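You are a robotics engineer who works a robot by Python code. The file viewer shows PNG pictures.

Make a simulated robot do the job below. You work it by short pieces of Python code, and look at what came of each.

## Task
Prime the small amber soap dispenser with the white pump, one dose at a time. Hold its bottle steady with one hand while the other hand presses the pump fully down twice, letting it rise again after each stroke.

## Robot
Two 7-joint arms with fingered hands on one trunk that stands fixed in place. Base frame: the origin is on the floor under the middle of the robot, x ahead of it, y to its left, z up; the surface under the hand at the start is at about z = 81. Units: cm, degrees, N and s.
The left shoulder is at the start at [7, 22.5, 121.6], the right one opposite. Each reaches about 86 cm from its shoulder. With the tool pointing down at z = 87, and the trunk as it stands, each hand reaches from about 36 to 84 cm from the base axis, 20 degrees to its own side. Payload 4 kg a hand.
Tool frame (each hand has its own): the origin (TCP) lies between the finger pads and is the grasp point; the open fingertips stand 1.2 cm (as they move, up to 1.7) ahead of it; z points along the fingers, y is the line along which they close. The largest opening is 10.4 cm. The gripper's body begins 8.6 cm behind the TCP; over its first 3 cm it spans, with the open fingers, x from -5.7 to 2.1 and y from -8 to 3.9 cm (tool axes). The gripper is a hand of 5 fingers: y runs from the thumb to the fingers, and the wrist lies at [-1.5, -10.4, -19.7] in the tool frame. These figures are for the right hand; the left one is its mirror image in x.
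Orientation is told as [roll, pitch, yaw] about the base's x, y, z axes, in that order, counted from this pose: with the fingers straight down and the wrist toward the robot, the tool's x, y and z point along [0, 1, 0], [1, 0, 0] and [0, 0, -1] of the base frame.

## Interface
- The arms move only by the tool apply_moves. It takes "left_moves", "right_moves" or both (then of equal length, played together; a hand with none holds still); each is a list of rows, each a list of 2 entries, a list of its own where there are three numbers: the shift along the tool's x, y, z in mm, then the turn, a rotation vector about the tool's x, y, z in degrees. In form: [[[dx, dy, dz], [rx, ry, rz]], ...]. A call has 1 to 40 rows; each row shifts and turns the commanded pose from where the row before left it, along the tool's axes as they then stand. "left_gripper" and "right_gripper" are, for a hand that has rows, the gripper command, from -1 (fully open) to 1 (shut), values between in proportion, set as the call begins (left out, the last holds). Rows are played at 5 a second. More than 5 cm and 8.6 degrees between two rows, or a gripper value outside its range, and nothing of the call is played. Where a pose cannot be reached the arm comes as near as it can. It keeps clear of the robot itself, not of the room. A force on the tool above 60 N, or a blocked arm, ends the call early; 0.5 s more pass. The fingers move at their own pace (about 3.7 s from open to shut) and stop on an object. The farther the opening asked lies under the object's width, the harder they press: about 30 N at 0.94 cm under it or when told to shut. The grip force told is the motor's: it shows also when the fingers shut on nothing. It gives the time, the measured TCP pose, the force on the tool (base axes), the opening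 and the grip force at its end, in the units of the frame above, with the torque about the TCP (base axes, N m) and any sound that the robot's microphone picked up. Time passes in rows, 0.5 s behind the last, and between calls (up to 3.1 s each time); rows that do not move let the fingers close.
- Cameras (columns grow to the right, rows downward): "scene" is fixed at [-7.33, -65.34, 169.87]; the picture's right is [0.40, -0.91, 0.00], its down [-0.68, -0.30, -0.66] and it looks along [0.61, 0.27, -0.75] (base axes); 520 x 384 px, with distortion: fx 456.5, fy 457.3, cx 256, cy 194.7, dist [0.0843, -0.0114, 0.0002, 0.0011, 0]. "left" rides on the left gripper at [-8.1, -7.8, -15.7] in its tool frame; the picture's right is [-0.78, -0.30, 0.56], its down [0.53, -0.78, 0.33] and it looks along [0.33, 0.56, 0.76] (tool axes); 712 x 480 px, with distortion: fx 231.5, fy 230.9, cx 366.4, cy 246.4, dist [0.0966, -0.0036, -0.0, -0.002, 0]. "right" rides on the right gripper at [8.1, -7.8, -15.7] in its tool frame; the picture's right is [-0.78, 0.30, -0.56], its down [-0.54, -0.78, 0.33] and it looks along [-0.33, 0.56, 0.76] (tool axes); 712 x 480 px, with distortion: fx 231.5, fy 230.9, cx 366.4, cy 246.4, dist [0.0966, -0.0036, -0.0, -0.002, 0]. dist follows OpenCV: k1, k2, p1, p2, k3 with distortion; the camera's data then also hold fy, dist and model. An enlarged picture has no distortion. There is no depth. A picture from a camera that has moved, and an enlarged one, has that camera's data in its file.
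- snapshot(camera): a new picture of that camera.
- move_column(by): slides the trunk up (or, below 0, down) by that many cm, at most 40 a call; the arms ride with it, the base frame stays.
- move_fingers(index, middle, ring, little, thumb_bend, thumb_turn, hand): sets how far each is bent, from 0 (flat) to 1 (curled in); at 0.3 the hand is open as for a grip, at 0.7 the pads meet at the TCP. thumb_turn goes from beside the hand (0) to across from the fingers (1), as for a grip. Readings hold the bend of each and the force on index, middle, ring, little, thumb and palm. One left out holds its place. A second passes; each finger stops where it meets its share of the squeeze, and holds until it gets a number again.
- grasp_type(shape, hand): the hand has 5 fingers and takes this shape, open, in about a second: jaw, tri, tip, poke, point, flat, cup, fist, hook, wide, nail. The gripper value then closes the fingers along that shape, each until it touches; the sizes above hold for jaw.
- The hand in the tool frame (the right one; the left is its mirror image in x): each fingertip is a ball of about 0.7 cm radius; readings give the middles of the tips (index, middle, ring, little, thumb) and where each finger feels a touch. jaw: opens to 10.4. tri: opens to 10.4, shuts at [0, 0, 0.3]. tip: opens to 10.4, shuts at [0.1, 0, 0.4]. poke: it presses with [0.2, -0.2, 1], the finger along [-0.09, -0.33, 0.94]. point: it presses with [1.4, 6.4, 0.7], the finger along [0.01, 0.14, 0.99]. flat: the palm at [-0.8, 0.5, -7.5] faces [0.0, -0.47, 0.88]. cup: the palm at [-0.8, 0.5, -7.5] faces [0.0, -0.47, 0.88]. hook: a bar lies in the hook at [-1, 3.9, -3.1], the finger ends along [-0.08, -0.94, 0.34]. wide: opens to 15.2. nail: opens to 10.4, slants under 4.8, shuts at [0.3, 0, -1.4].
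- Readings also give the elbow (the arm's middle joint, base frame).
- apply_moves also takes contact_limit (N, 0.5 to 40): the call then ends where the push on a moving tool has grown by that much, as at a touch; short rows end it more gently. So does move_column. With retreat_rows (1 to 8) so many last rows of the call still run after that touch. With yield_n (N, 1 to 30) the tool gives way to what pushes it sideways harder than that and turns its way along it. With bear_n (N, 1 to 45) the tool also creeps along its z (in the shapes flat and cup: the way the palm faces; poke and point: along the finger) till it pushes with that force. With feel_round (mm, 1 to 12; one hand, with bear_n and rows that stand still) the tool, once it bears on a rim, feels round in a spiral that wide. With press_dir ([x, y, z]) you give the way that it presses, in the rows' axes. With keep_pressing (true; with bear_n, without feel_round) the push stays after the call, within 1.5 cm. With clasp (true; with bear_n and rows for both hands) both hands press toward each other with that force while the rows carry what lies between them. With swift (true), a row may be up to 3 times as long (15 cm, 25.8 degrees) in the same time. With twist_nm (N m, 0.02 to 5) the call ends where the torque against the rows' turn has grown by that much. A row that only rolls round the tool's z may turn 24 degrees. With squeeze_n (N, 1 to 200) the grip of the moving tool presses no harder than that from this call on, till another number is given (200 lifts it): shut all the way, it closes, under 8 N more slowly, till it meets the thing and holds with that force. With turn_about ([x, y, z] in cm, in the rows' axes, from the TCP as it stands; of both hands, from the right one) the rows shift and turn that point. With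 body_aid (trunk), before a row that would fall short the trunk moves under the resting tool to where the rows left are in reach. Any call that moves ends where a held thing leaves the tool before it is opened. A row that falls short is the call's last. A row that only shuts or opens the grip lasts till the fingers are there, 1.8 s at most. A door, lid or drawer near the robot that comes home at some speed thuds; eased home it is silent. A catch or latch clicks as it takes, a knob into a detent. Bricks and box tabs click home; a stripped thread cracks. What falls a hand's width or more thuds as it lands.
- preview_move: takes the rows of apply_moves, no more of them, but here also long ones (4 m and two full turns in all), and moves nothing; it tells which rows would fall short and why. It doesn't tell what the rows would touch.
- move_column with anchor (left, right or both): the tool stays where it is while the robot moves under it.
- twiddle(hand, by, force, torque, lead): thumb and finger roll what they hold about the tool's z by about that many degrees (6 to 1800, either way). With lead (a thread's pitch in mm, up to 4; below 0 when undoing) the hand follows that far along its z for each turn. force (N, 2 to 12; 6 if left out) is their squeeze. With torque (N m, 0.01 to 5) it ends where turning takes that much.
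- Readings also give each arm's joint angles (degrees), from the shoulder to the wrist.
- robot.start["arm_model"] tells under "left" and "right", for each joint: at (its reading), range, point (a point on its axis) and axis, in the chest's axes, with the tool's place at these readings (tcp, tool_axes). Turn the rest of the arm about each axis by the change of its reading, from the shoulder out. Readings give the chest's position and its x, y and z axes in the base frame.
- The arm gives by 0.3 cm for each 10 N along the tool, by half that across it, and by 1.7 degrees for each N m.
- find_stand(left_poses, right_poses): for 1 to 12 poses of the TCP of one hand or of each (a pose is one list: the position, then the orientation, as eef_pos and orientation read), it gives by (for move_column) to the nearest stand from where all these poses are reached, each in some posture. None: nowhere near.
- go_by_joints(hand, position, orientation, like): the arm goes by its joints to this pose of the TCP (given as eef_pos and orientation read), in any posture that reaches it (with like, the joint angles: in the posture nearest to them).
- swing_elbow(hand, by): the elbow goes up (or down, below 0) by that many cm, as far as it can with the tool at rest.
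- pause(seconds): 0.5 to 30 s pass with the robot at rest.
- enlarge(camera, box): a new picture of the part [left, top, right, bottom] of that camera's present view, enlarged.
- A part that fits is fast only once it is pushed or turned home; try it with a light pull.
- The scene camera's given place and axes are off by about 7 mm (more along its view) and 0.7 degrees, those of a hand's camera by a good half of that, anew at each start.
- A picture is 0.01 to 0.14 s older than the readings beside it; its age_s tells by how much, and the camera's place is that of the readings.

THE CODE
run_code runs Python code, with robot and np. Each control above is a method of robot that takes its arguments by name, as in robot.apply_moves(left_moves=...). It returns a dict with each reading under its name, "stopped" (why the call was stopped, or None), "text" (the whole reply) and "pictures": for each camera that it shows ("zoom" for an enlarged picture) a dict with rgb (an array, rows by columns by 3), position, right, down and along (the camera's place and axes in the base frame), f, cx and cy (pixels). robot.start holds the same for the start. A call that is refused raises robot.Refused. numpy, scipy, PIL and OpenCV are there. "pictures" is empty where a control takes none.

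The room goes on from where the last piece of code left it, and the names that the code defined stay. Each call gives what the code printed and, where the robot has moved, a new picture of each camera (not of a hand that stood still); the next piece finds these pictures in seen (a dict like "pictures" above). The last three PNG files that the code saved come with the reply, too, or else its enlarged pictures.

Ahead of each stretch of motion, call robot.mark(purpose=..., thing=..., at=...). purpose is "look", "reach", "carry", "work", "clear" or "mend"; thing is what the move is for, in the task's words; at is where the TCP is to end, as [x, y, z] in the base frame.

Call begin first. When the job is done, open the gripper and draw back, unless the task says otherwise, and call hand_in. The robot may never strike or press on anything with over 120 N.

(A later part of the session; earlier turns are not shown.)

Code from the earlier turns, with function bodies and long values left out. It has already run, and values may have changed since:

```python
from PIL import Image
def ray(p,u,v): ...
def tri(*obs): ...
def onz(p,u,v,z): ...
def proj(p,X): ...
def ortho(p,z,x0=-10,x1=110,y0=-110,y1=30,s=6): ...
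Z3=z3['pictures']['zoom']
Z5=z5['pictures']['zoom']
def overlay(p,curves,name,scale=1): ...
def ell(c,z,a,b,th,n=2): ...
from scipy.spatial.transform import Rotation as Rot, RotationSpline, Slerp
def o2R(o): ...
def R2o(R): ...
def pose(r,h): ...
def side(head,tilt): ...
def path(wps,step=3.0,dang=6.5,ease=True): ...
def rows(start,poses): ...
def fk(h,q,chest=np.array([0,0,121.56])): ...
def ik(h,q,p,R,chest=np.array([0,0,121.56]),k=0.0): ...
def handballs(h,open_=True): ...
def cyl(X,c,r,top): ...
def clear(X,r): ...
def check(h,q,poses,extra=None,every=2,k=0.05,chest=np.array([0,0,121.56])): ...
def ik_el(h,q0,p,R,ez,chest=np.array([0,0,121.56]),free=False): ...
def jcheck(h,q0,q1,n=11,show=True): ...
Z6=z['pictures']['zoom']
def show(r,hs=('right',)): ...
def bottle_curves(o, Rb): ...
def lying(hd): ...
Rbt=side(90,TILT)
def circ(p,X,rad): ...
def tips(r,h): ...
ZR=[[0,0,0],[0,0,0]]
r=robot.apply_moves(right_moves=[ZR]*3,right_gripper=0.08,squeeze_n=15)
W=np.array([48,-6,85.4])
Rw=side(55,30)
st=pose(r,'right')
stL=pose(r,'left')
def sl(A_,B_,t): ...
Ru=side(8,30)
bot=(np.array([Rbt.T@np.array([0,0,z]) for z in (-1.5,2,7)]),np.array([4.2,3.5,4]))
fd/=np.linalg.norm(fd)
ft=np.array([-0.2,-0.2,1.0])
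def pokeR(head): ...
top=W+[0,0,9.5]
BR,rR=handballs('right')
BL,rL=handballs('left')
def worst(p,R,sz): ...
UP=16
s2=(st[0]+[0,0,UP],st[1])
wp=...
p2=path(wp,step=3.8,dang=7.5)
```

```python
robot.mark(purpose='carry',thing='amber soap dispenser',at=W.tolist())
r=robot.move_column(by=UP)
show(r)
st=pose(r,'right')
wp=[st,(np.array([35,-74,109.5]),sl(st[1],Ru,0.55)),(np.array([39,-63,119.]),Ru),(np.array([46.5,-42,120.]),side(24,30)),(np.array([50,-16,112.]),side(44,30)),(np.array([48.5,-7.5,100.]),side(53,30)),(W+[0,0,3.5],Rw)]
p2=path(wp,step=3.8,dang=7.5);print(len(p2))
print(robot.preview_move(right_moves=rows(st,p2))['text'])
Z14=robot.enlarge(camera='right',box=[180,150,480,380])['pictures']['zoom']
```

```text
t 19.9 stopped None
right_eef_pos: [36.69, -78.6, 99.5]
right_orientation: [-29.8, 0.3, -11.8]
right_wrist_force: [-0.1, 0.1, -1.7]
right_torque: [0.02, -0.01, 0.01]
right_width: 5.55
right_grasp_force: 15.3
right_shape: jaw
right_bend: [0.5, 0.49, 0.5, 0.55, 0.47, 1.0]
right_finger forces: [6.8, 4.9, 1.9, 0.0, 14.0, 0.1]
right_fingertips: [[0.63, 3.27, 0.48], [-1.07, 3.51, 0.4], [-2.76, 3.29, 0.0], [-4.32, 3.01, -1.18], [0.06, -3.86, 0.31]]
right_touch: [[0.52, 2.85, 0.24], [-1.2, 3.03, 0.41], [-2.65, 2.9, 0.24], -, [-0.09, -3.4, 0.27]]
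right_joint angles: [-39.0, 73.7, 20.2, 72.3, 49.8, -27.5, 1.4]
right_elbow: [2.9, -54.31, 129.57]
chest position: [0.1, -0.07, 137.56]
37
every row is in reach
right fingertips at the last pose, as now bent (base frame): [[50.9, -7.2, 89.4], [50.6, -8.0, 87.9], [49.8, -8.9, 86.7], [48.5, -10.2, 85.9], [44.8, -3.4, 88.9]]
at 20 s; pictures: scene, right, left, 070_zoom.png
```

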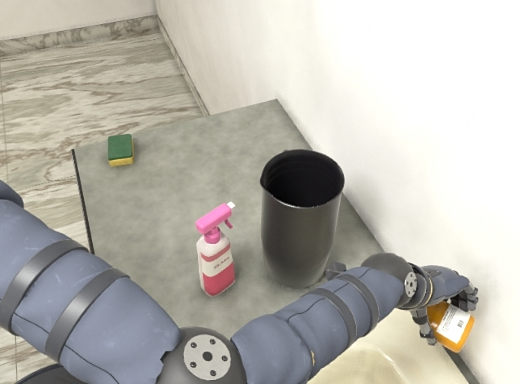

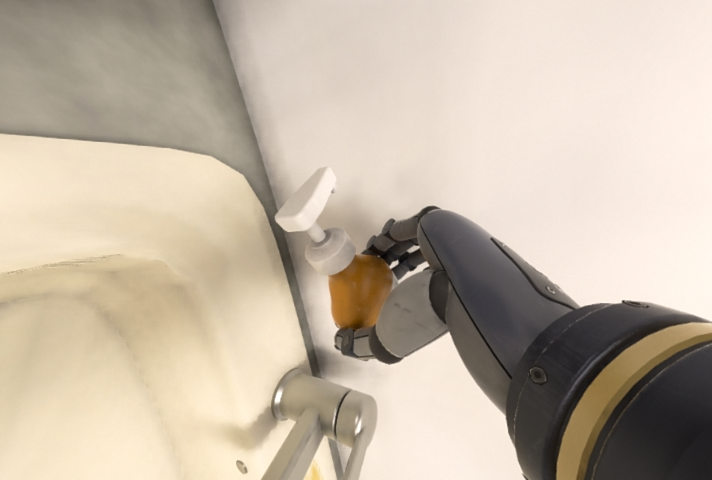

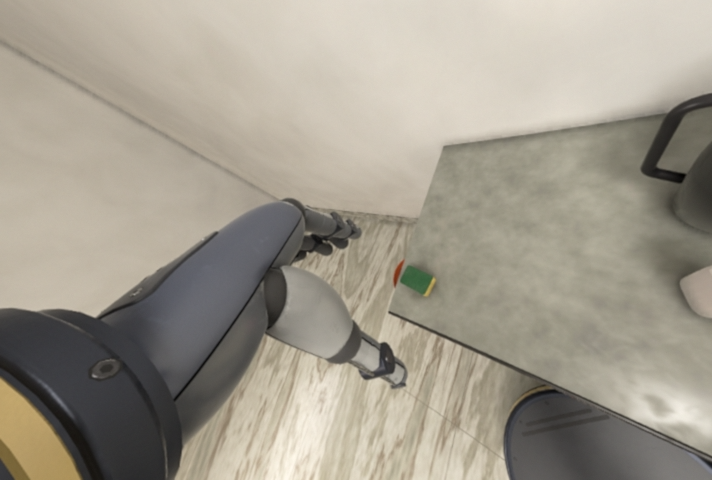

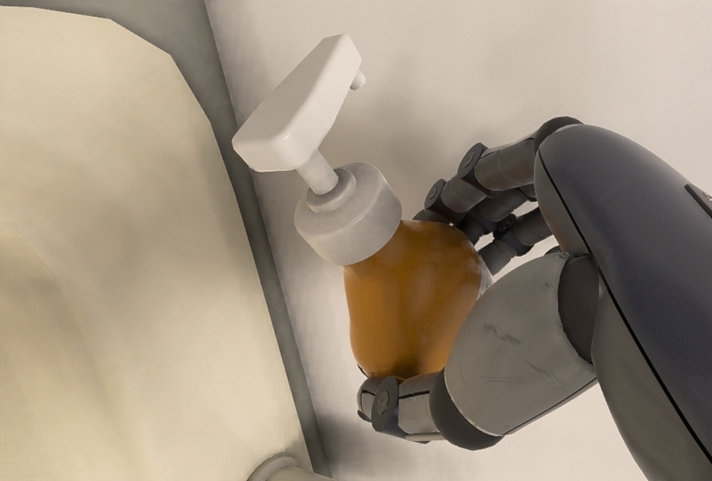

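```python
robot.mark(purpose='carry',thing='amber soap dispenser',at=W.tolist())
r=robot.apply_moves(right_moves=rows(st,p2))
show(r)
def zoom_at(cam,X,w,h=None):
    p=robot.snapshot(camera=cam)['pictures'][cam];u,v=proj(p,np.array(X,float))[0]
    H,Wd=p['rgb'].shape[:2];h=h or w*H/Wd
    l=min(max(u-w/2,0),Wd-w);t=min(max(v-h/2,0),H-h)
    return robot.enlarge(camera=cam,box=[int(l),int(t),int(l+w),int(t+h)])['pictures']['zoom']
pc=pose(r,'right')[0]+[0,0,3]
Zs=zoom_at('scene',pc,100);Zl=zoom_at('left',pc,110)
Zr=robot.enlarge(camera='right',box=[180,150,480,380])['pictures']['zoom']
```

```text
t 27.7 stopped None
right_eef_pos: [47.92, -5.93, 88.99]
right_orientation: [60.3, -0.2, -34.9]
right_wrist_force: [-0.6, -0.4, -2.2]
right_torque: [0.0, -0.01, 0.01]
right_width: 5.54
right_grasp_force: 15.2
right_shape: jaw
right_bend: [0.5, 0.49, 0.5, 0.55, 0.47, 1.0]
right_finger forces: [6.6, 5.3, 1.4, 0.0, 14.0, 0.0]
right_fingertips: [[0.63, 3.27, 0.48], [-1.07, 3.51, 0.4], [-2.77, 3.28, 0.06], [-4.32, 3.01, -1.18], [0.06, -3.86, 0.31]]
right_touch: [[0.47, 2.83, 0.11], [-1.23, 2.92, 0.41], [-2.68, 2.84, 0.33], -, [-0.09, -3.44, 0.26]]
right_joint angles: [-13.8, 6.0, -20.2, 94.2, -25.9, -13.8, 99.6]
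right_elbow: [1.16, -25.27, 105.1]
right joints allow a turn about the tool's z of: [70.0, -290.0]
chest position: [0.04, 0.03, 137.65]
at 28 s; pictures: scene, right, 074_zoom.png, 076_zoom.png, 077_zoom.png
```

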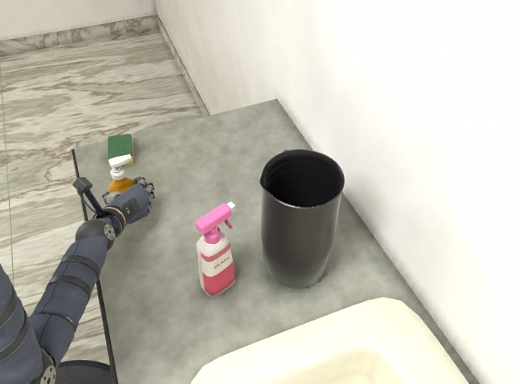

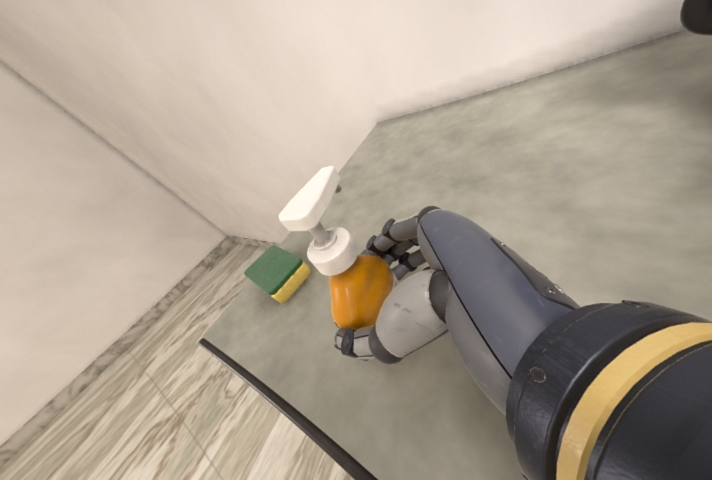

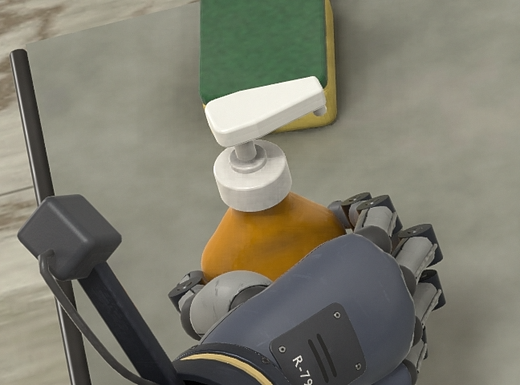

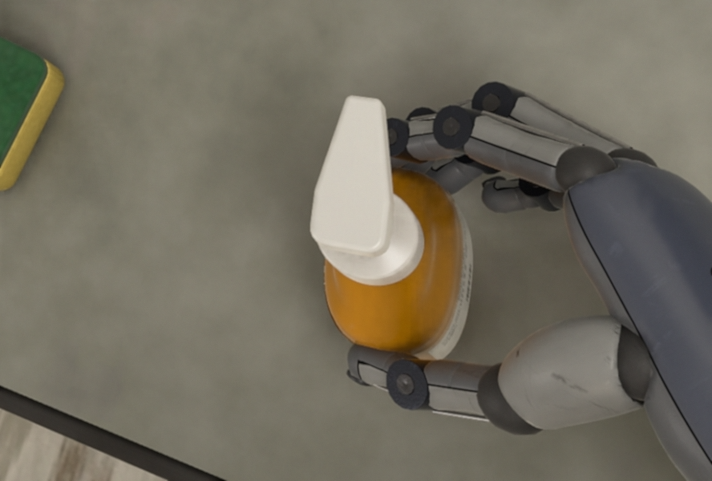

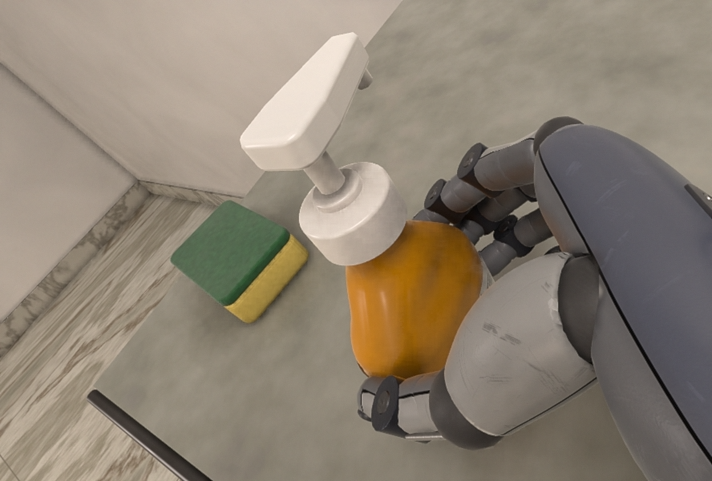

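```python
c1=tri((Zs,205,104),(Zl,313,234),(Zr,243,137));c2=tri((Zs,221,134),(Zl,383,250),(Zr,293,139));c3=tri((Zs,318,85),(Zl,365,98),(Zr,344,35))
print(c1,c2,c3,sep='\n')
bk=(c1[0]+c2[0])/2;nd=c3[0]-bk;print(bk,nd,np.degrees(np.arctan2(nd[1],nd[0])))
print('stem foot',tri((Zs,247,154),(Zr,331,182)))
print('axis top',bk+nd/np.linalg.norm(nd)*0.9,'tcp',pose(r,'right')[0])
T=tips(r,'right')
pc,Rc=pose(r,'right');Rb2=Rc@Rbt.T;ob2=pc+Rb2@np.array([-0.2,0,-4.45])
overlay(Zl,[circ(Zl,x,.7) for x in T]+bottle_curves(ob2,Rb2),'b.png',1.5)
overlay(Zr,[circ(Zr,x,.7) for x in T]+bottle_curves(ob2,Rb2),'a.png',1.5)
Zj=robot.enlarge(camera='scene',box=[200,130,520,384])['pictures']['zoom']
Image.fromarray(np.hstack([Z3['rgb'],Zj['rgb'],np.clip(3*abs(Z3['rgb'].astype(int)-Zj['rgb']),0,255).astype('u1')])).save('c.png')
```

```text
(array([47.47, -5.02, 98.11]), array([0.32, 0.14, 0.27]))
(array([46.25, -6.53, 97.99]), array([0.35, 0.1 , 0.39]))
(array([50.61, -8.51, 97.85]), array([0.35, 0.18, 0.4 ]))
[46.86 -5.77 98.05] [ 3.76 -2.74 -0.2 ] -36.08344618119992
stem foot (array([47.72, -6.08, 95.3 ]), array([0.37, 0.37]))
axis top [47.58 -6.3  98.01] tcp [47.92 -5.93 88.99]
at 28 s; pictures: b.png, a.png, c.png
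```

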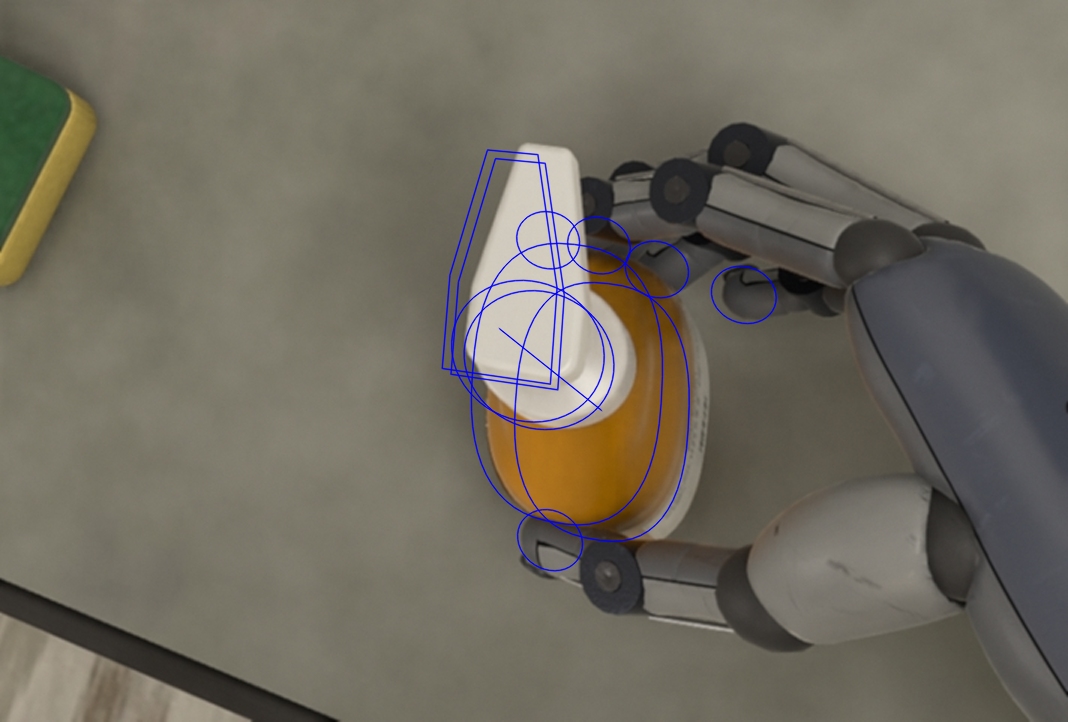

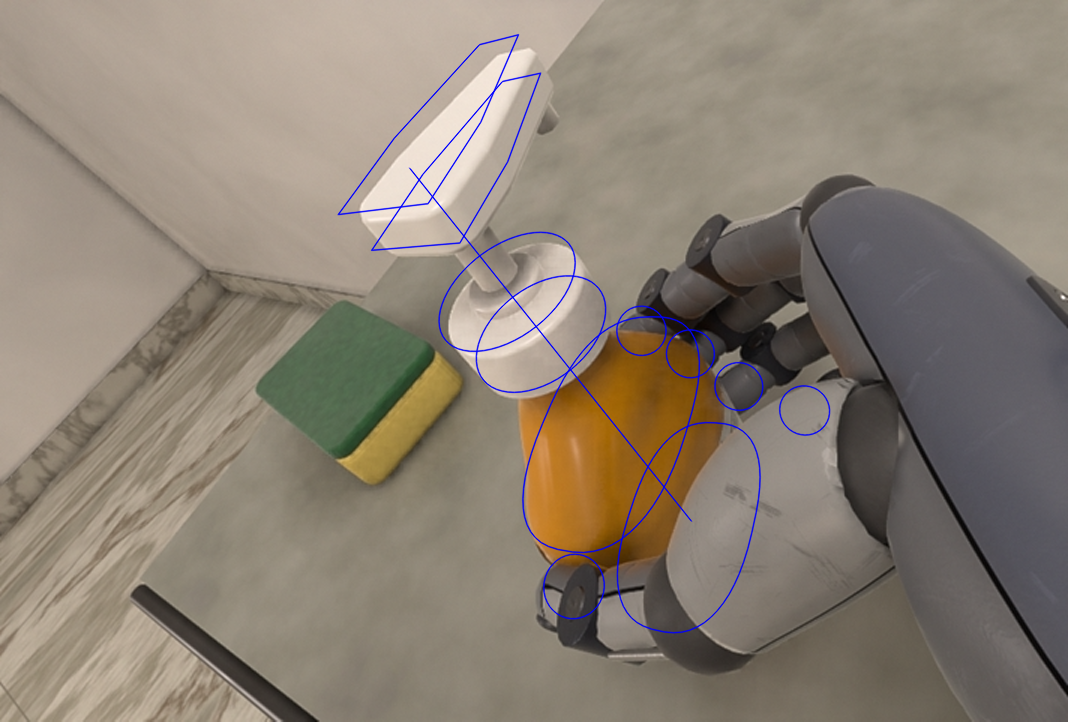

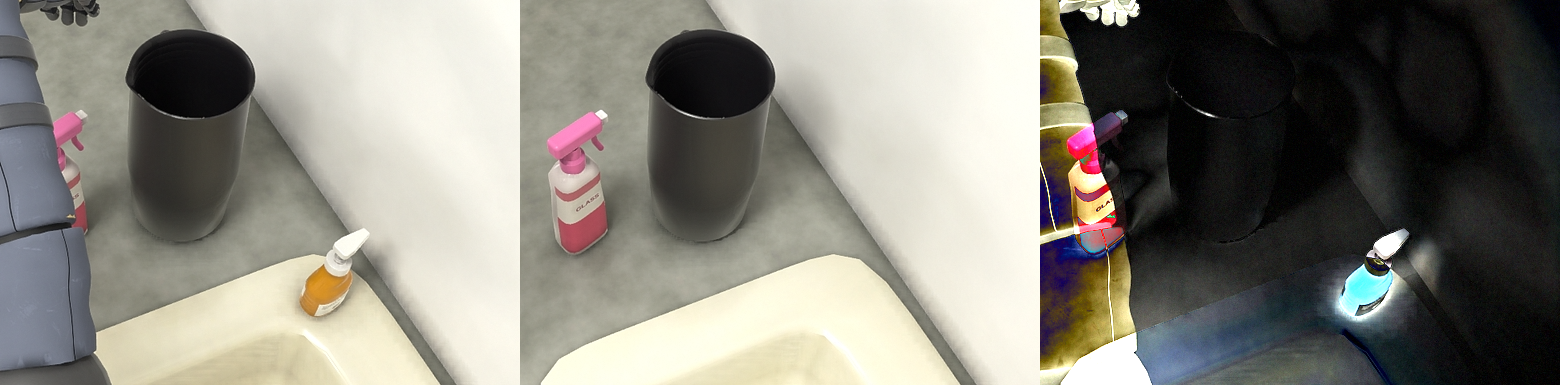

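```python
st=pose(r,'right')
Rw2=Rot.from_rotvec(-0.8*np.array([np.cos(np.radians(55)),np.sin(np.radians(55)),0]),degrees=True).as_matrix()@Rw
print('nozzle dir after',Rw2[:,1])
zs=[88.5,88,87.5,87,86.6,86.25,85.95,85.7,85.45,85.2,84.95,84.7,84.45]
ps=[(np.array([st[0][0],st[0][1],z]),sl(st[1],Rw2,min(1,(i+1)/4))) for i,z in enumerate(zs)]
robot.mark(purpose='carry',thing='amber soap dispenser',at=[47.9,-5.9,85.4])
r=robot.apply_moves(right_moves=rows(st,ps),contact_limit=3)
show(r)
Zr2=robot.enlarge(camera='right',box=[180,150,480,380])['pictures']['zoom']
pc=pose(r,'right')[0]+[0,0,3]
Zs2=zoom_at('scene',pc,100);Zl2=zoom_at('left',pc,110)
```

```text
nozzle dir after [ 0.82 -0.57  0.01]
t 30.5 stopped stopped in row 11 (right hand): the force on the tool changed by as much as was asked; the commanded pose now lies on the row's line, as far along as the tool got
right_eef_pos: [47.85, -5.74, 85.34]
right_orientation: [59.8, -0.6, -34.8]
right_wrist_force: [-0.2, -0.1, 0.2]
right_torque: [-0.03, -0.03, 0.01]
right_width: 5.53
right_grasp_force: 15.4
right_shape: jaw
right_bend: [0.5, 0.49, 0.5, 0.55, 0.48, 1.0]
right_finger forces: [6.4, 5.5, 2.2, 0.0, 14.5, 0.1]
right_fingertips: [[0.63, 3.27, 0.48], [-1.07, 3.51, 0.4], [-2.77, 3.28, 0.06], [-4.32, 3.01, -1.18], [0.06, -3.86, 0.31]]
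right_touch: [[0.46, 2.94, 0.15], [-1.08, 2.92, 0.43], [-2.58, 2.88, 0.23], -, [-0.13, -3.41, 0.35]]
right_joint angles: [-13.3, 1.9, -16.5, 85.9, -28.8, -6.5, 98.1]
right_elbow: [1.32, -23.0, 104.95]
right joints allow a turn about the tool's z of: [70.0, -290.0]
chest position: [0.02, 0.02, 137.64]
stopped in row 11 (right hand): the force on the tool changed by as much as was asked; the commanded pose now lies on the row's line, as far along as the tool got
at 30 s; pictures: scene, right, 081_zoom.png, 083_zoom.png, 085_zoom.png
```

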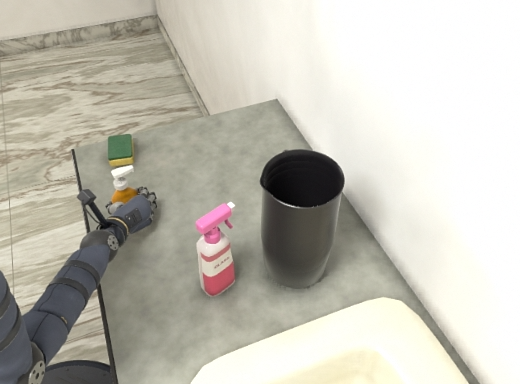

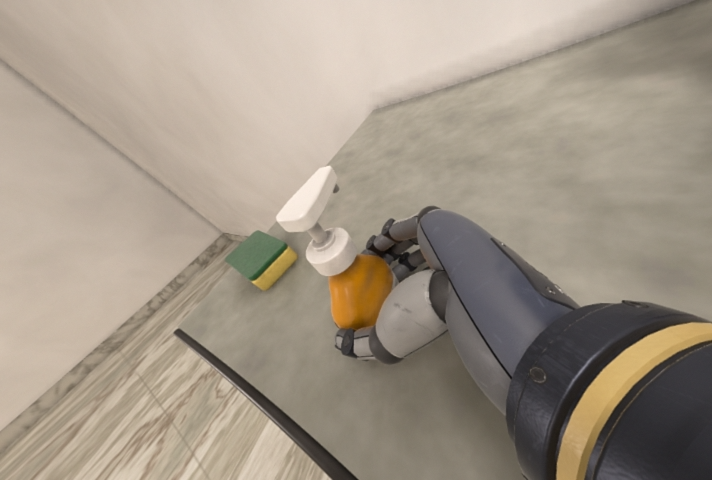

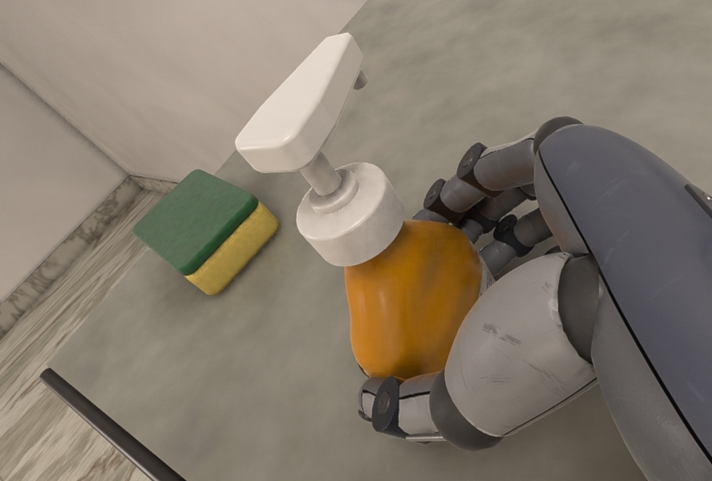

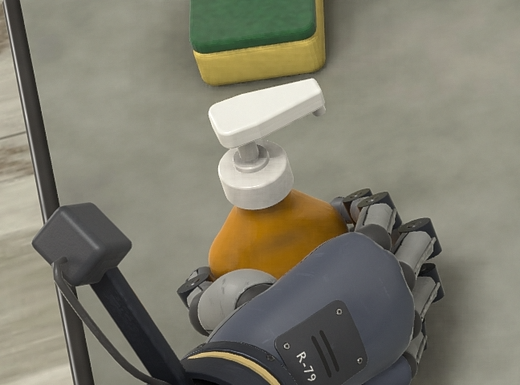

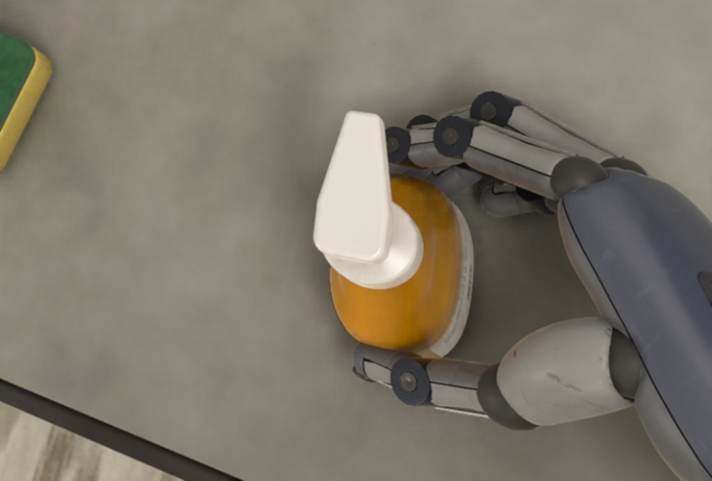

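```python
c1=tri((Zs2,209,107),(Zl2,316,242),(Zr2,237,141));c2=tri((Zs2,224,136),(Zl2,381,258),(Zr2,286,142));c3=tri((Zs2,317,85),(Zl2,364,113),(Zr2,338,35))
print(c1,c2,c3,sep='\n')
bk=(c1[0]+c2[0])/2;nd=c3[0]-bk;print(bk,nd)
top=bk+nd/np.linalg.norm(nd)*0.92;print('axis top',top, 'left cam only',onz(Zl2,353,221,94.5))
top[2]=94.5
stL=pose(r,'left')
for hd in (-45,-52,-60):
    RL=pokeR(hd);pL=top+[0,0,2.0]-RL@ft
    pl=path([stL,(pL+[0,0.5,9],sl(stL[1],RL,0.95)),(pL,RL)],step=3.5)
    print(hd,len(pl),robot.preview_move(left_moves=rows(stL,pl+[(pL-[0,0,5],RL)]))['text'].split('\n')[0])
    check('left',r['left_joint angles'],pl,every=5,k=0.02,chest=np.array([0,0,137.6]))
    XR=pose(r,'right')[0]+BR@pose(r,'right')[1].T
    print(min((np.linalg.norm((p+BL@R.T)[5:,None]-XR[None],axis=2)-rL[5:,None]-rR[None]).min() for p,R in pl+[(pL-[0,0,4],RL)]))
```

```text
(array([47.4 , -4.71, 94.5 ]), array([0.29, 0.14, 0.29]))
(array([46.18, -6.2 , 94.43]), array([0.34, 0.1 , 0.4 ]))
(array([50.56, -8.2 , 94.4 ]), array([0.3 , 0.17, 0.4 ]))
[46.79 -5.46 94.46] [ 3.76 -2.74 -0.07]
axis top [47.54 -6.   94.45] left cam only [47.62 -6.17 94.5 ]
-45 14 every row is in reach
0 [ 44.3  -2.1 135.3] [129.  18. -96. 112. -91.  83. -87.] e0.000 elb [ 32.  31. 158.] {'jug': 45.0, 'spray': 40.8, 'wall': 51.3, 'top': 52.0}
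5 [ 46.8  -4.  120.3] [ 110.   23. -109.  123. -130.   61.  -84.] e0.000 elb [ 36.  34. 148.] {'jug': 35.6, 'spray': 30.7, 'wall': 47.9, 'top': 36.1}
10 [ 47.6  -5.4 104. ] [  63.   32.  -94.  112. -164.   42. -114.] e0.008 elb [ 33.  38. 124.] {'jug': 31.2, 'spray': 23.5, 'wall': 46.3, 'top': 18.9}
13 [47.6 -5.7 97.5] [  39.   29.  -75.  104. -164.   37. -138.] e0.001 elb [ 26.  37. 115.] {'jug': 30.8, 'spray': 23.1, 'wall': 46.1, 'top': 12.3}
3.334465622050484
-52 14 every row is in reach
0 [ 44.4  -2.1 135.3] [129.  18. -96. 112. -91.  83. -87.] e0.000 elb [ 32.  31. 158.] {'jug': 45.0, 'spray': 40.8, 'wall': 51.3, 'top': 52.0}
5 [ 46.8  -4.  120.3] [ 109.   25. -108.  123. -130.   58.  -89.] e0.000 elb [ 36.  35. 147.] {'jug': 35.3, 'spray': 30.4, 'wall': 47.8, 'top': 36.2}
10 [ 47.7  -5.4 104. ] [  75.   31. -107.  110. -164.   31. -108.] e0.000 elb [ 35.  38. 129.] {'jug': 30.8, 'spray': 22.9, 'wall': 46.0, 'top': 18.9}
13 [47.7 -5.7 97.5] [  57.   31.  -95.  101. -164.   26. -125.] e0.000 elb [ 32.  38. 121.] {'jug': 30.3, 'spray': 22.5, 'wall': 45.7, 'top': 12.3}
4.513034182776421
-60 14 every row is in reach
0 [ 44.4  -2.1 135.3] [129.  18. -96. 112. -91.  83. -87.] e0.000 elb [ 32.  31. 158.] {'jug': 45.0, 'spray': 40.9, 'wall': 51.2, 'top': 52.1}
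5 [ 46.8  -4.  120.8] [ 108.   27. -107.  122. -128.   55.  -95.] e0.000 elb [ 36.  36. 146.] {'jug': 35.2, 'spray': 30.3, 'wall': 47.7, 'top': 36.6}
10 [ 47.7  -5.4 104.3] [  81.   30. -113.  107. -160.   20. -111.] e0.000 elb [ 36.  38. 132.] {'jug': 30.4, 'spray': 22.3, 'wall': 45.7, 'top': 19.2}
13 [47.7 -5.7 97.5] [  68.   29. -109.   98. -164.   15. -118.] e0.000 elb [ 34.  37. 126.] {'jug': 29.9, 'spray': 21.8, 'wall': 45.5, 'top': 12.3}
5.917079449739252
at 30 s; pictures: scene
```

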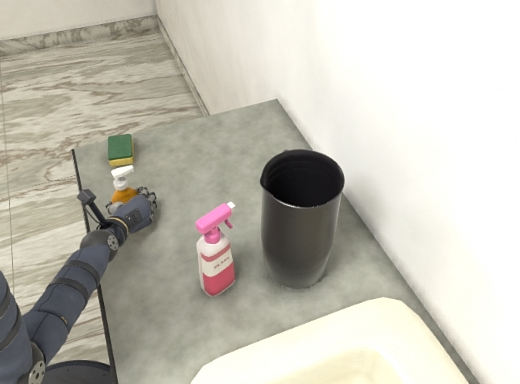

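```python
top=np.array([47.57,-6.07,94.5])
for hd in (-50,-60,-70):
  for fr_ in (1,0.6):
    RL=sl(o2R([0,0,hd]),pokeR(hd),fr_);pL=top-[0,0,1]-RL@ft
    q=[90,25,-120,100,-120,25,-120];o=[]
    for ez in (138,130,122,114):
        q,e,pts=ik_el('left',q,pL,RL,ez,chest=np.array([0,0,137.6]),free=True);o.append(q[4:].round(0))
    print(hd,fr_,*o)
```

```text
-50 1 [-214.   43.  -19.] [-203.   29.  -60.] [-179.   25. -105.] [-156.   30. -150.]
-50 0.6 [-198.   31.  -39.] [-176.   28.  -87.] [-159.   32. -125.] [-151.   41. -156.]
-60 1 [-232.   37.   -9.] [-217.   16.  -53.] [-153.   14. -137.] [-129.   28. -182.]
-60 0.6 [-217.   23.  -29.] [-169.   16. -101.] [-139.   25. -151.] [-134.   40. -178.]
-70 1 [ -74.  -35. -174.] [ -93.   -7. -182.] [-272.  -13.  -23.] [-285.  -33.  -31.]
-70 0.6 [-249.   18.   -4.] [-128.    7. -149.] [-111.   24. -185.] [-118.   42. -200.]
at 30 s; pictures: none, as the robot has not moved
```

```python
RL=sl(o2R([0,0,-57]),pokeR(-57),0.7);pL=top+[0,0,2.0]-RL@ft
pl=path([stL,(pL+[0,0.5,9],sl(stL[1],RL,0.93)),(pL,RL)],step=3.2)
pv=robot.preview_move(left_moves=rows(stL,pl+[(pL-[0,0,5],RL)]));print(pv['text'])
assert 'every row is in reach' in pv
robot.mark(purpose='reach',thing='white pump',at=(top-RL@ft).tolist())
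r=robot.grasp_type(shape='poke',hand='left')
print(r['left_fingertips'])
r=robot.apply_moves(left_moves=rows(pose(r,'left'),pl))
show(r,('left','right'))
Zr3=robot.enlarge(camera='right',box=[200,120,410,290])['pictures']['zoom']
Zs3=zoom_at('scene',top,90);Zl3=zoom_at('left',top,220)
```

```text
every row is in reach
left fingertips at the last pose, as now bent (base frame): [[50.3, -11.1, 93.6], [51.8, -10.3, 93.4], [53.2, -9.4, 93.7], [54.2, -7.9, 95.4], [44.5, -1.3, 90.9]]
[[-0.15, 0.3, 0.38], [0.92, -0.33, -4.25], [2.61, -0.72, -4.91], [3.82, -0.94, -5.43], [-1.23, 0.14, -3.62]]
t 35.6 stopped None
left_eef_pos: [47.7, -6.01, 97.51]
left_orientation: [-3.7, -13.7, -56.3]
left_wrist_force: [-0.4, -0.9, 0.1]
left_torque: [0.0, 0.02, 0.04]
left_width: 0.0
left_grasp_force: 0.1
left_shape: poke
left_bend: [0.71, 0.93, 0.95, 0.96, 1.0, 1.0]
left_finger forces: [0.0, 0.0, 0.1, 0.0, 0.0, 0.0]
left_fingertips: [[-0.35, -0.07, 0.24], [0.89, -0.43, -4.7], [2.47, -0.65, -5.44], [3.78, -0.83, -6.17], [-0.57, -0.31, -4.07]]
left_joint angles: [68.7, 26.7, -106.5, 99.3, -154.0, 24.8, -125.8]
left_elbow: [35.05, 35.57, 126.23]
right_eef_pos: [47.85, -5.73, 85.32]
right_orientation: [60.0, -0.8, -34.9]
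right_wrist_force: [0.6, -1.6, -0.9]
right_torque: [0.02, -0.04, 0.0]
right_width: 5.53
right_grasp_force: 15.0
right_shape: jaw
right_bend: [0.5, 0.49, 0.51, 0.55, 0.48, 0.99]
right_finger forces: [6.9, 5.0, 1.7, 0.0, 14.5, 0.0]
right_fingertips: [[0.63, 3.27, 0.48], [-1.07, 3.51, 0.4], [-2.71, 3.36, 0.02], [-4.32, 3.01, -1.18], [0.13, -3.91, 0.32]]
right_touch: [[0.5, 2.85, 0.07], [-1.09, 2.98, 0.39], [-2.59, 2.92, 0.22], -, [0.06, -3.38, 0.26]]
right_joint angles: [-13.3, 1.6, -16.2, 85.8, -27.2, -6.3, 96.2]
right_elbow: [1.14, -23.08, 104.92]
left joints allow a turn about the tool's z of: [70.0, -20.0]
chest position: [0.01, 0.02, 137.64]
at 36 s; pictures: scene, left, 094_zoom.png, 096_zoom.png, 098_zoom.png
```

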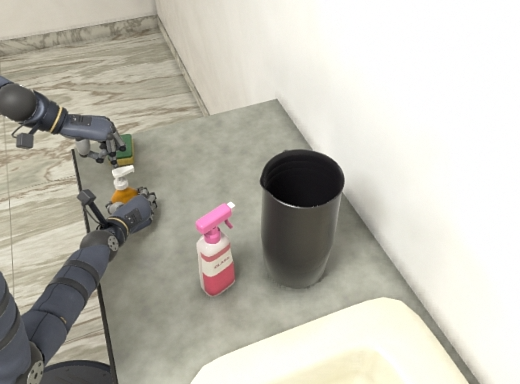

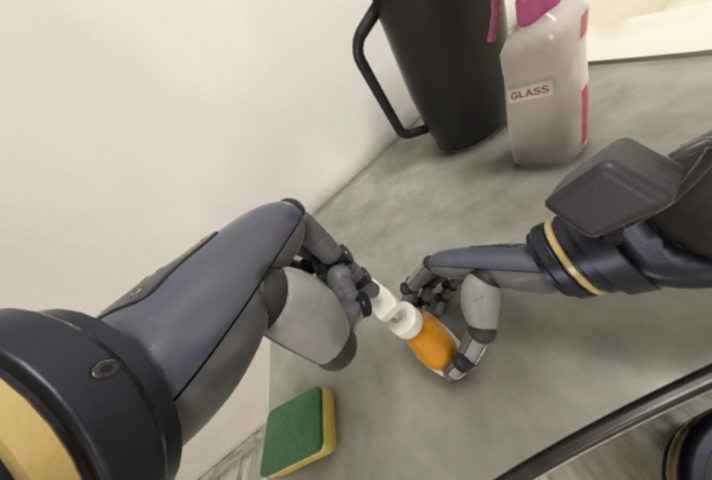

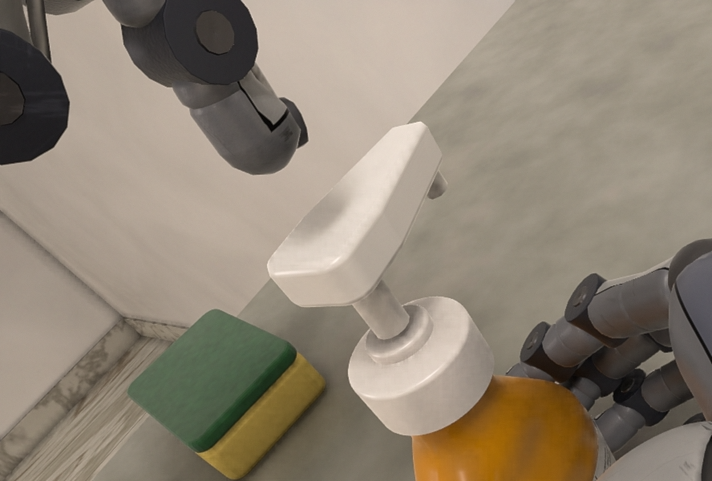

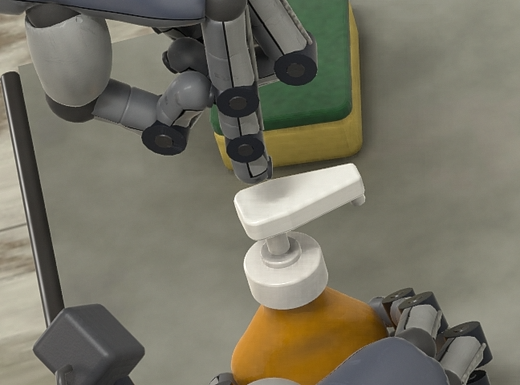

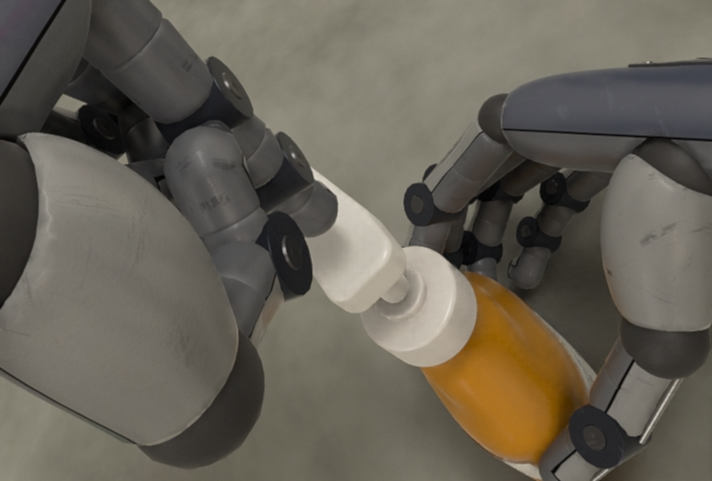

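```python
print('tip kin',tips(r,'left')[0])
print('tip',tri((Zr3,260,135),(Zl3,311,210)),tri((Zr3,260,135),(Zl3,311,210),(Zs3,252,165)))
print('stem foot',tri((Zr3,391,323),(Zl3,395,290)),tri((Zr3,391,323),(Zl3,395,290),(Zs3,280,247)))
a=tri((Zr3,270,268),(Zl3,343,303));b=tri((Zr3,333,270),(Zl3,391,252));print(a,b,(a[0]+b[0])/2+nd/np.linalg.norm(nd)*0.92)
ax=tri((Zr3,391,323),(Zl3,395,290))[0]
cv=[np.array([ax,ax+[0,0,5.5]])]+[ell(ax[:2],ax[2]+dz,0.42,0.42,0) for dz in (0,1,2,2.7)]
overlay(Zr3,cv,'a.png',1.5);overlay(Zl3,cv,'b.png',1.5)
```

```text
tip kin [47.39 -6.2  97.28]
tip (array([47.56, -6.  , 96.89]), array([0.09, 0.09])) (array([47.55, -6.12, 96.7 ]), array([0.22, 0.19, 0.34]))
stem foot (array([47.67, -5.72, 92.18]), array([0.02, 0.02])) (array([47.89, -5.84, 91.71]), array([0.34, 0.08, 0.4 ]))
(array([47.53, -4.5 , 94.65]), array([0.01, 0.01])) (array([46.39, -5.9 , 94.69]), array([0.1, 0.1])) [47.7  -5.74 94.66]
at 36 s; pictures: a.png, b.png
```

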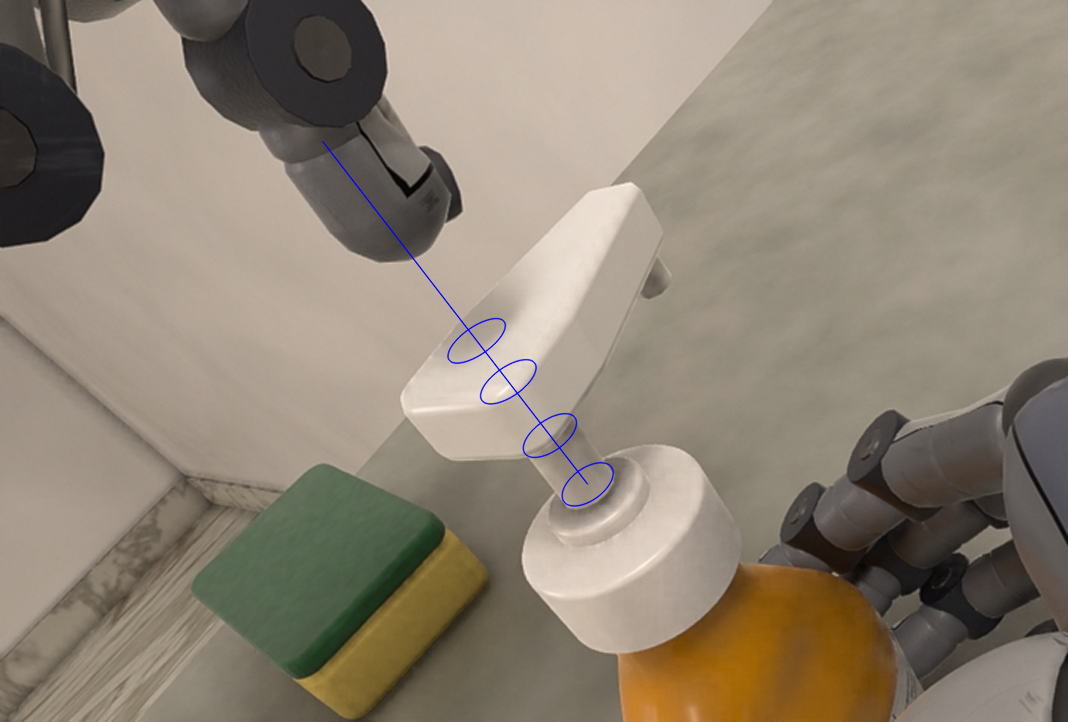

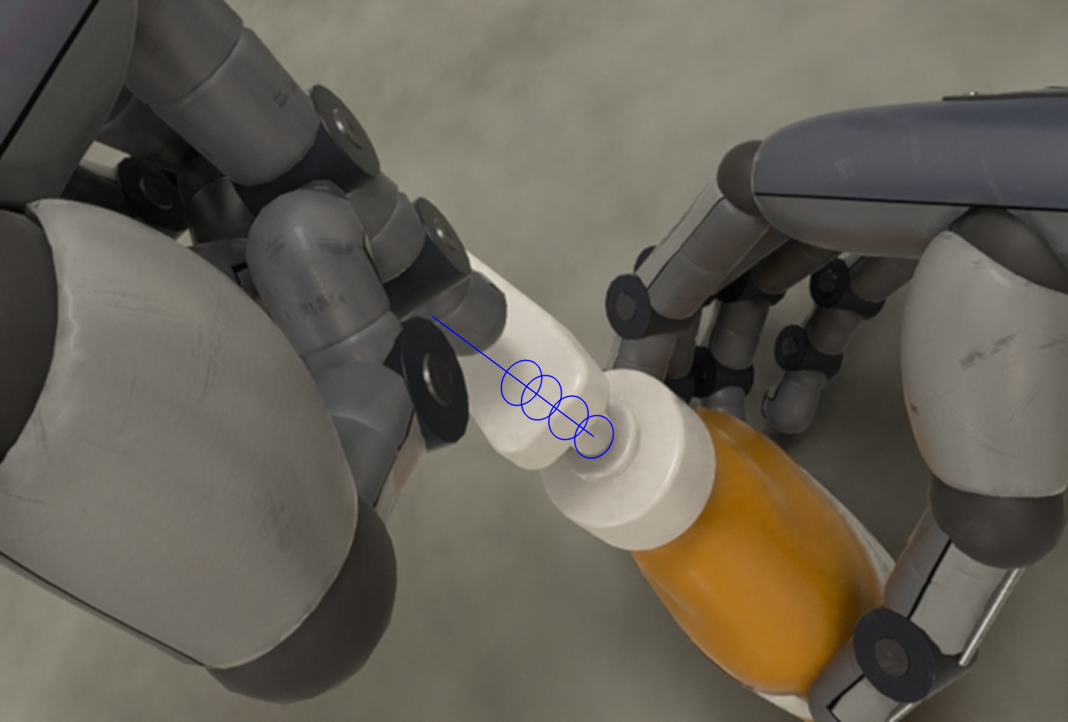

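```python
stL=pose(r,'left');RLc=stL[1]
def vrow(d): return [[float(v) for v in RLc.T@np.array(d,float)*10],[0,0,0]]
robot.mark(purpose='work',thing='white pump',at=(stL[0]+[0.15,0.3,-3.3]).tolist())
rw=[vrow([0.06,0.12,-0.5]),vrow([0.06,0.12,-0.5]),vrow([0.03,0.06,-0.45])]+[vrow([0,0,-0.3])]*5+[vrow([0,0,-0.2])]*7
r=robot.apply_moves(left_moves=rw,contact_limit=30)
show(r,('left','right'))
Zr4=robot.enlarge(camera='right',box=[200,120,410,290])['pictures']['zoom']
Zs4=zoom_at('scene',top,90);Zl4=zoom_at('left',top,220)
```

```text
t 39.1 stopped None
left_eef_pos: [47.8, -6.08, 94.68]
left_orientation: [-4.0, -14.4, -56.7]
left_wrist_force: [-3.2, 2.0, 25.8]
left_torque: [-0.12, 0.05, -0.04]
left_width: 0.0
left_grasp_force: 0.0
left_shape: poke
left_bend: [0.71, 0.93, 0.95, 0.96, 1.0, 1.0]
left_finger forces: [25.1, 0.0, 0.0, 0.0, 0.0, 0.1]
left_fingertips: [[-0.26, -0.15, 0.24], [0.89, -0.43, -4.7], [2.47, -0.65, -5.44], [3.78, -0.83, -6.17], [-0.57, -0.31, -4.07]]
left_touch: [[-0.52, 0.16, 1.02], -, -, -, -]
left_joint angles: [60.9, 26.5, -100.8, 94.5, -151.7, 22.6, -135.4]
left_elbow: [33.03, 35.33, 122.1]
right_eef_pos: [47.65, -5.92, 85.51]
right_orientation: [59.9, -0.6, -34.7]
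right_wrist_force: [3.3, -1.1, -2.3]
right_torque: [-0.01, 0.04, -0.03]
right_width: 5.51
right_grasp_force: 15.1
right_shape: jaw
right_bend: [0.49, 0.48, 0.5, 0.55, 0.49, 1.0]
right_finger forces: [8.3, 6.6, 2.1, 0.0, 13.7, 0.0]
right_fingertips: [[0.63, 3.42, 0.42], [-1.09, 3.59, 0.47], [-2.71, 3.38, 0.06], [-4.32, 3.01, -1.18], [-0.01, -3.87, 0.28]]
right_touch: [[0.49, 3.04, 0.05], [-1.09, 3.08, 0.46], [-2.63, 2.94, 0.15], -, [-0.15, -3.38, 0.3]]
right_joint angles: [-13.2, 2.0, -16.4, 85.9, -26.9, -6.6, 96.4]
right_elbow: [1.23, -23.14, 105.0]
left joints allow a turn about the tool's z of: [60.0, -20.0]
chest position: [-0.39, -0.04, 137.51]
at 39 s; pictures: scene, left, 101_zoom.png, 103_zoom.png, 105_zoom.png
```

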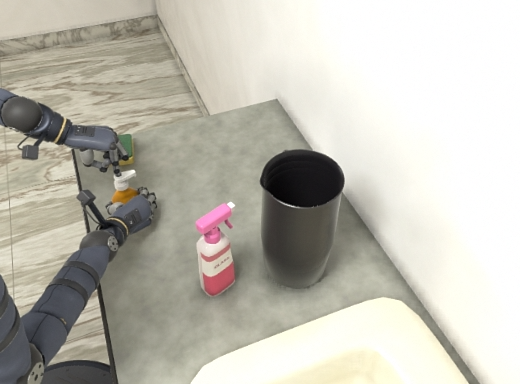

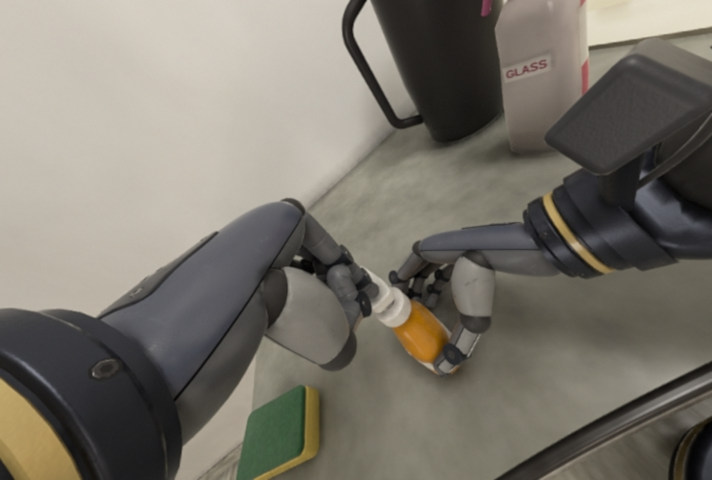

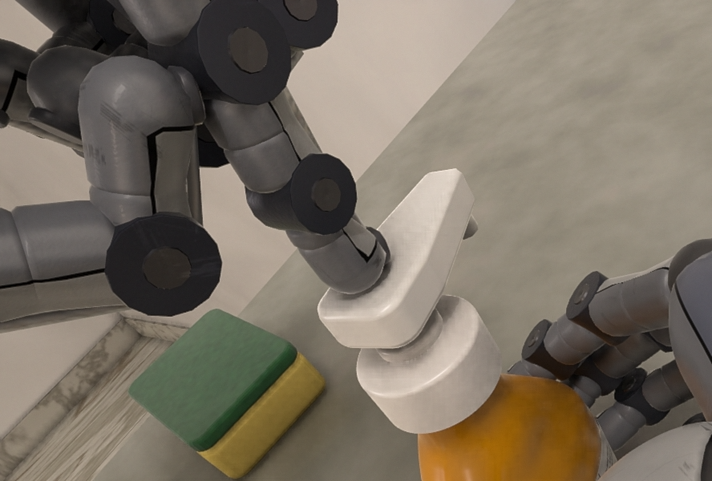

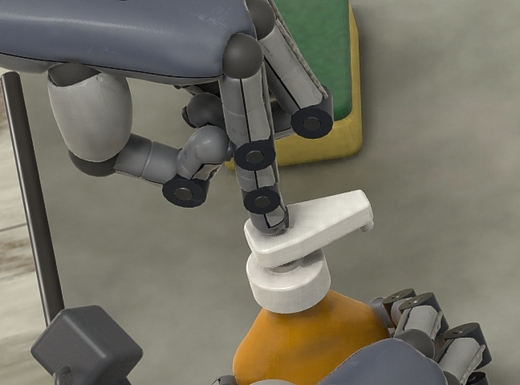

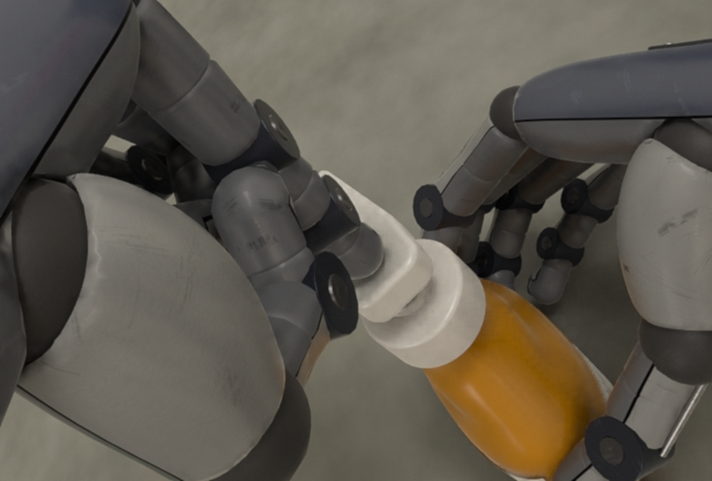

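```python
r=robot.apply_moves(left_moves=[vrow([0,0.04,-0.17])]*3,contact_limit=12)
show(r,('left','right'))
Zr5=robot.enlarge(camera='right',box=[200,120,410,290])['pictures']['zoom']
Zs5=zoom_at('scene',top,90);Zl5=zoom_at('left',top,220)
```

```text
t 40.2 stopped None
left_eef_pos: [47.81, -6.05, 94.69]
left_orientation: [-4.1, -15.0, -56.7]
left_wrist_force: [-2.8, 2.9, 34.1]
left_torque: [-0.17, 0.12, -0.04]
left_width: 0.0
left_grasp_force: 0.0
left_shape: poke
left_bend: [0.72, 0.93, 0.95, 0.96, 1.0, 1.0]
left_finger forces: [34.0, 0.0, 0.1, 0.0, 0.0, 0.1]
left_fingertips: [[-0.33, -0.22, 0.16], [0.89, -0.43, -4.7], [2.47, -0.65, -5.44], [3.78, -0.83, -6.17], [-0.57, -0.31, -4.07]]
left_touch: [[-0.53, 0.08, 1.02], -, -, -, -]
left_joint angles: [60.7, 26.6, -100.7, 94.3, -151.9, 22.0, -135.4]
left_elbow: [33.16, 35.4, 122.29]
right_eef_pos: [47.61, -5.89, 85.51]
right_orientation: [59.8, -0.8, -34.8]
right_wrist_force: [4.3, -1.2, -2.9]
right_torque: [-0.05, -0.05, 0.06]
right_width: 5.51
right_grasp_force: 14.6
right_shape: jaw
right_bend: [0.49, 0.48, 0.5, 0.55, 0.49, 1.0]
right_finger forces: [8.4, 6.4, 2.4, 0.0, 13.7, 0.1]
right_fingertips: [[0.63, 3.42, 0.42], [-1.09, 3.59, 0.47], [-2.71, 3.38, 0.06], [-4.32, 3.01, -1.18], [-0.01, -3.87, 0.28]]
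right_touch: [[0.54, 2.96, 0.1], [-1.14, 3.09, 0.38], [-2.57, 2.93, 0.19], -, [-0.11, -3.34, 0.32]]
right_joint angles: [-13.2, 1.9, -16.3, 85.9, -27.0, -6.5, 96.3]
right_elbow: [1.56, -23.0, 104.99]
left joints allow a turn about the tool's z of: [60.0, -20.0]
chest position: [-0.26, 0.09, 137.59]
at 40 s; pictures: scene, 108_zoom.png, 110_zoom.png, 112_zoom.png
```

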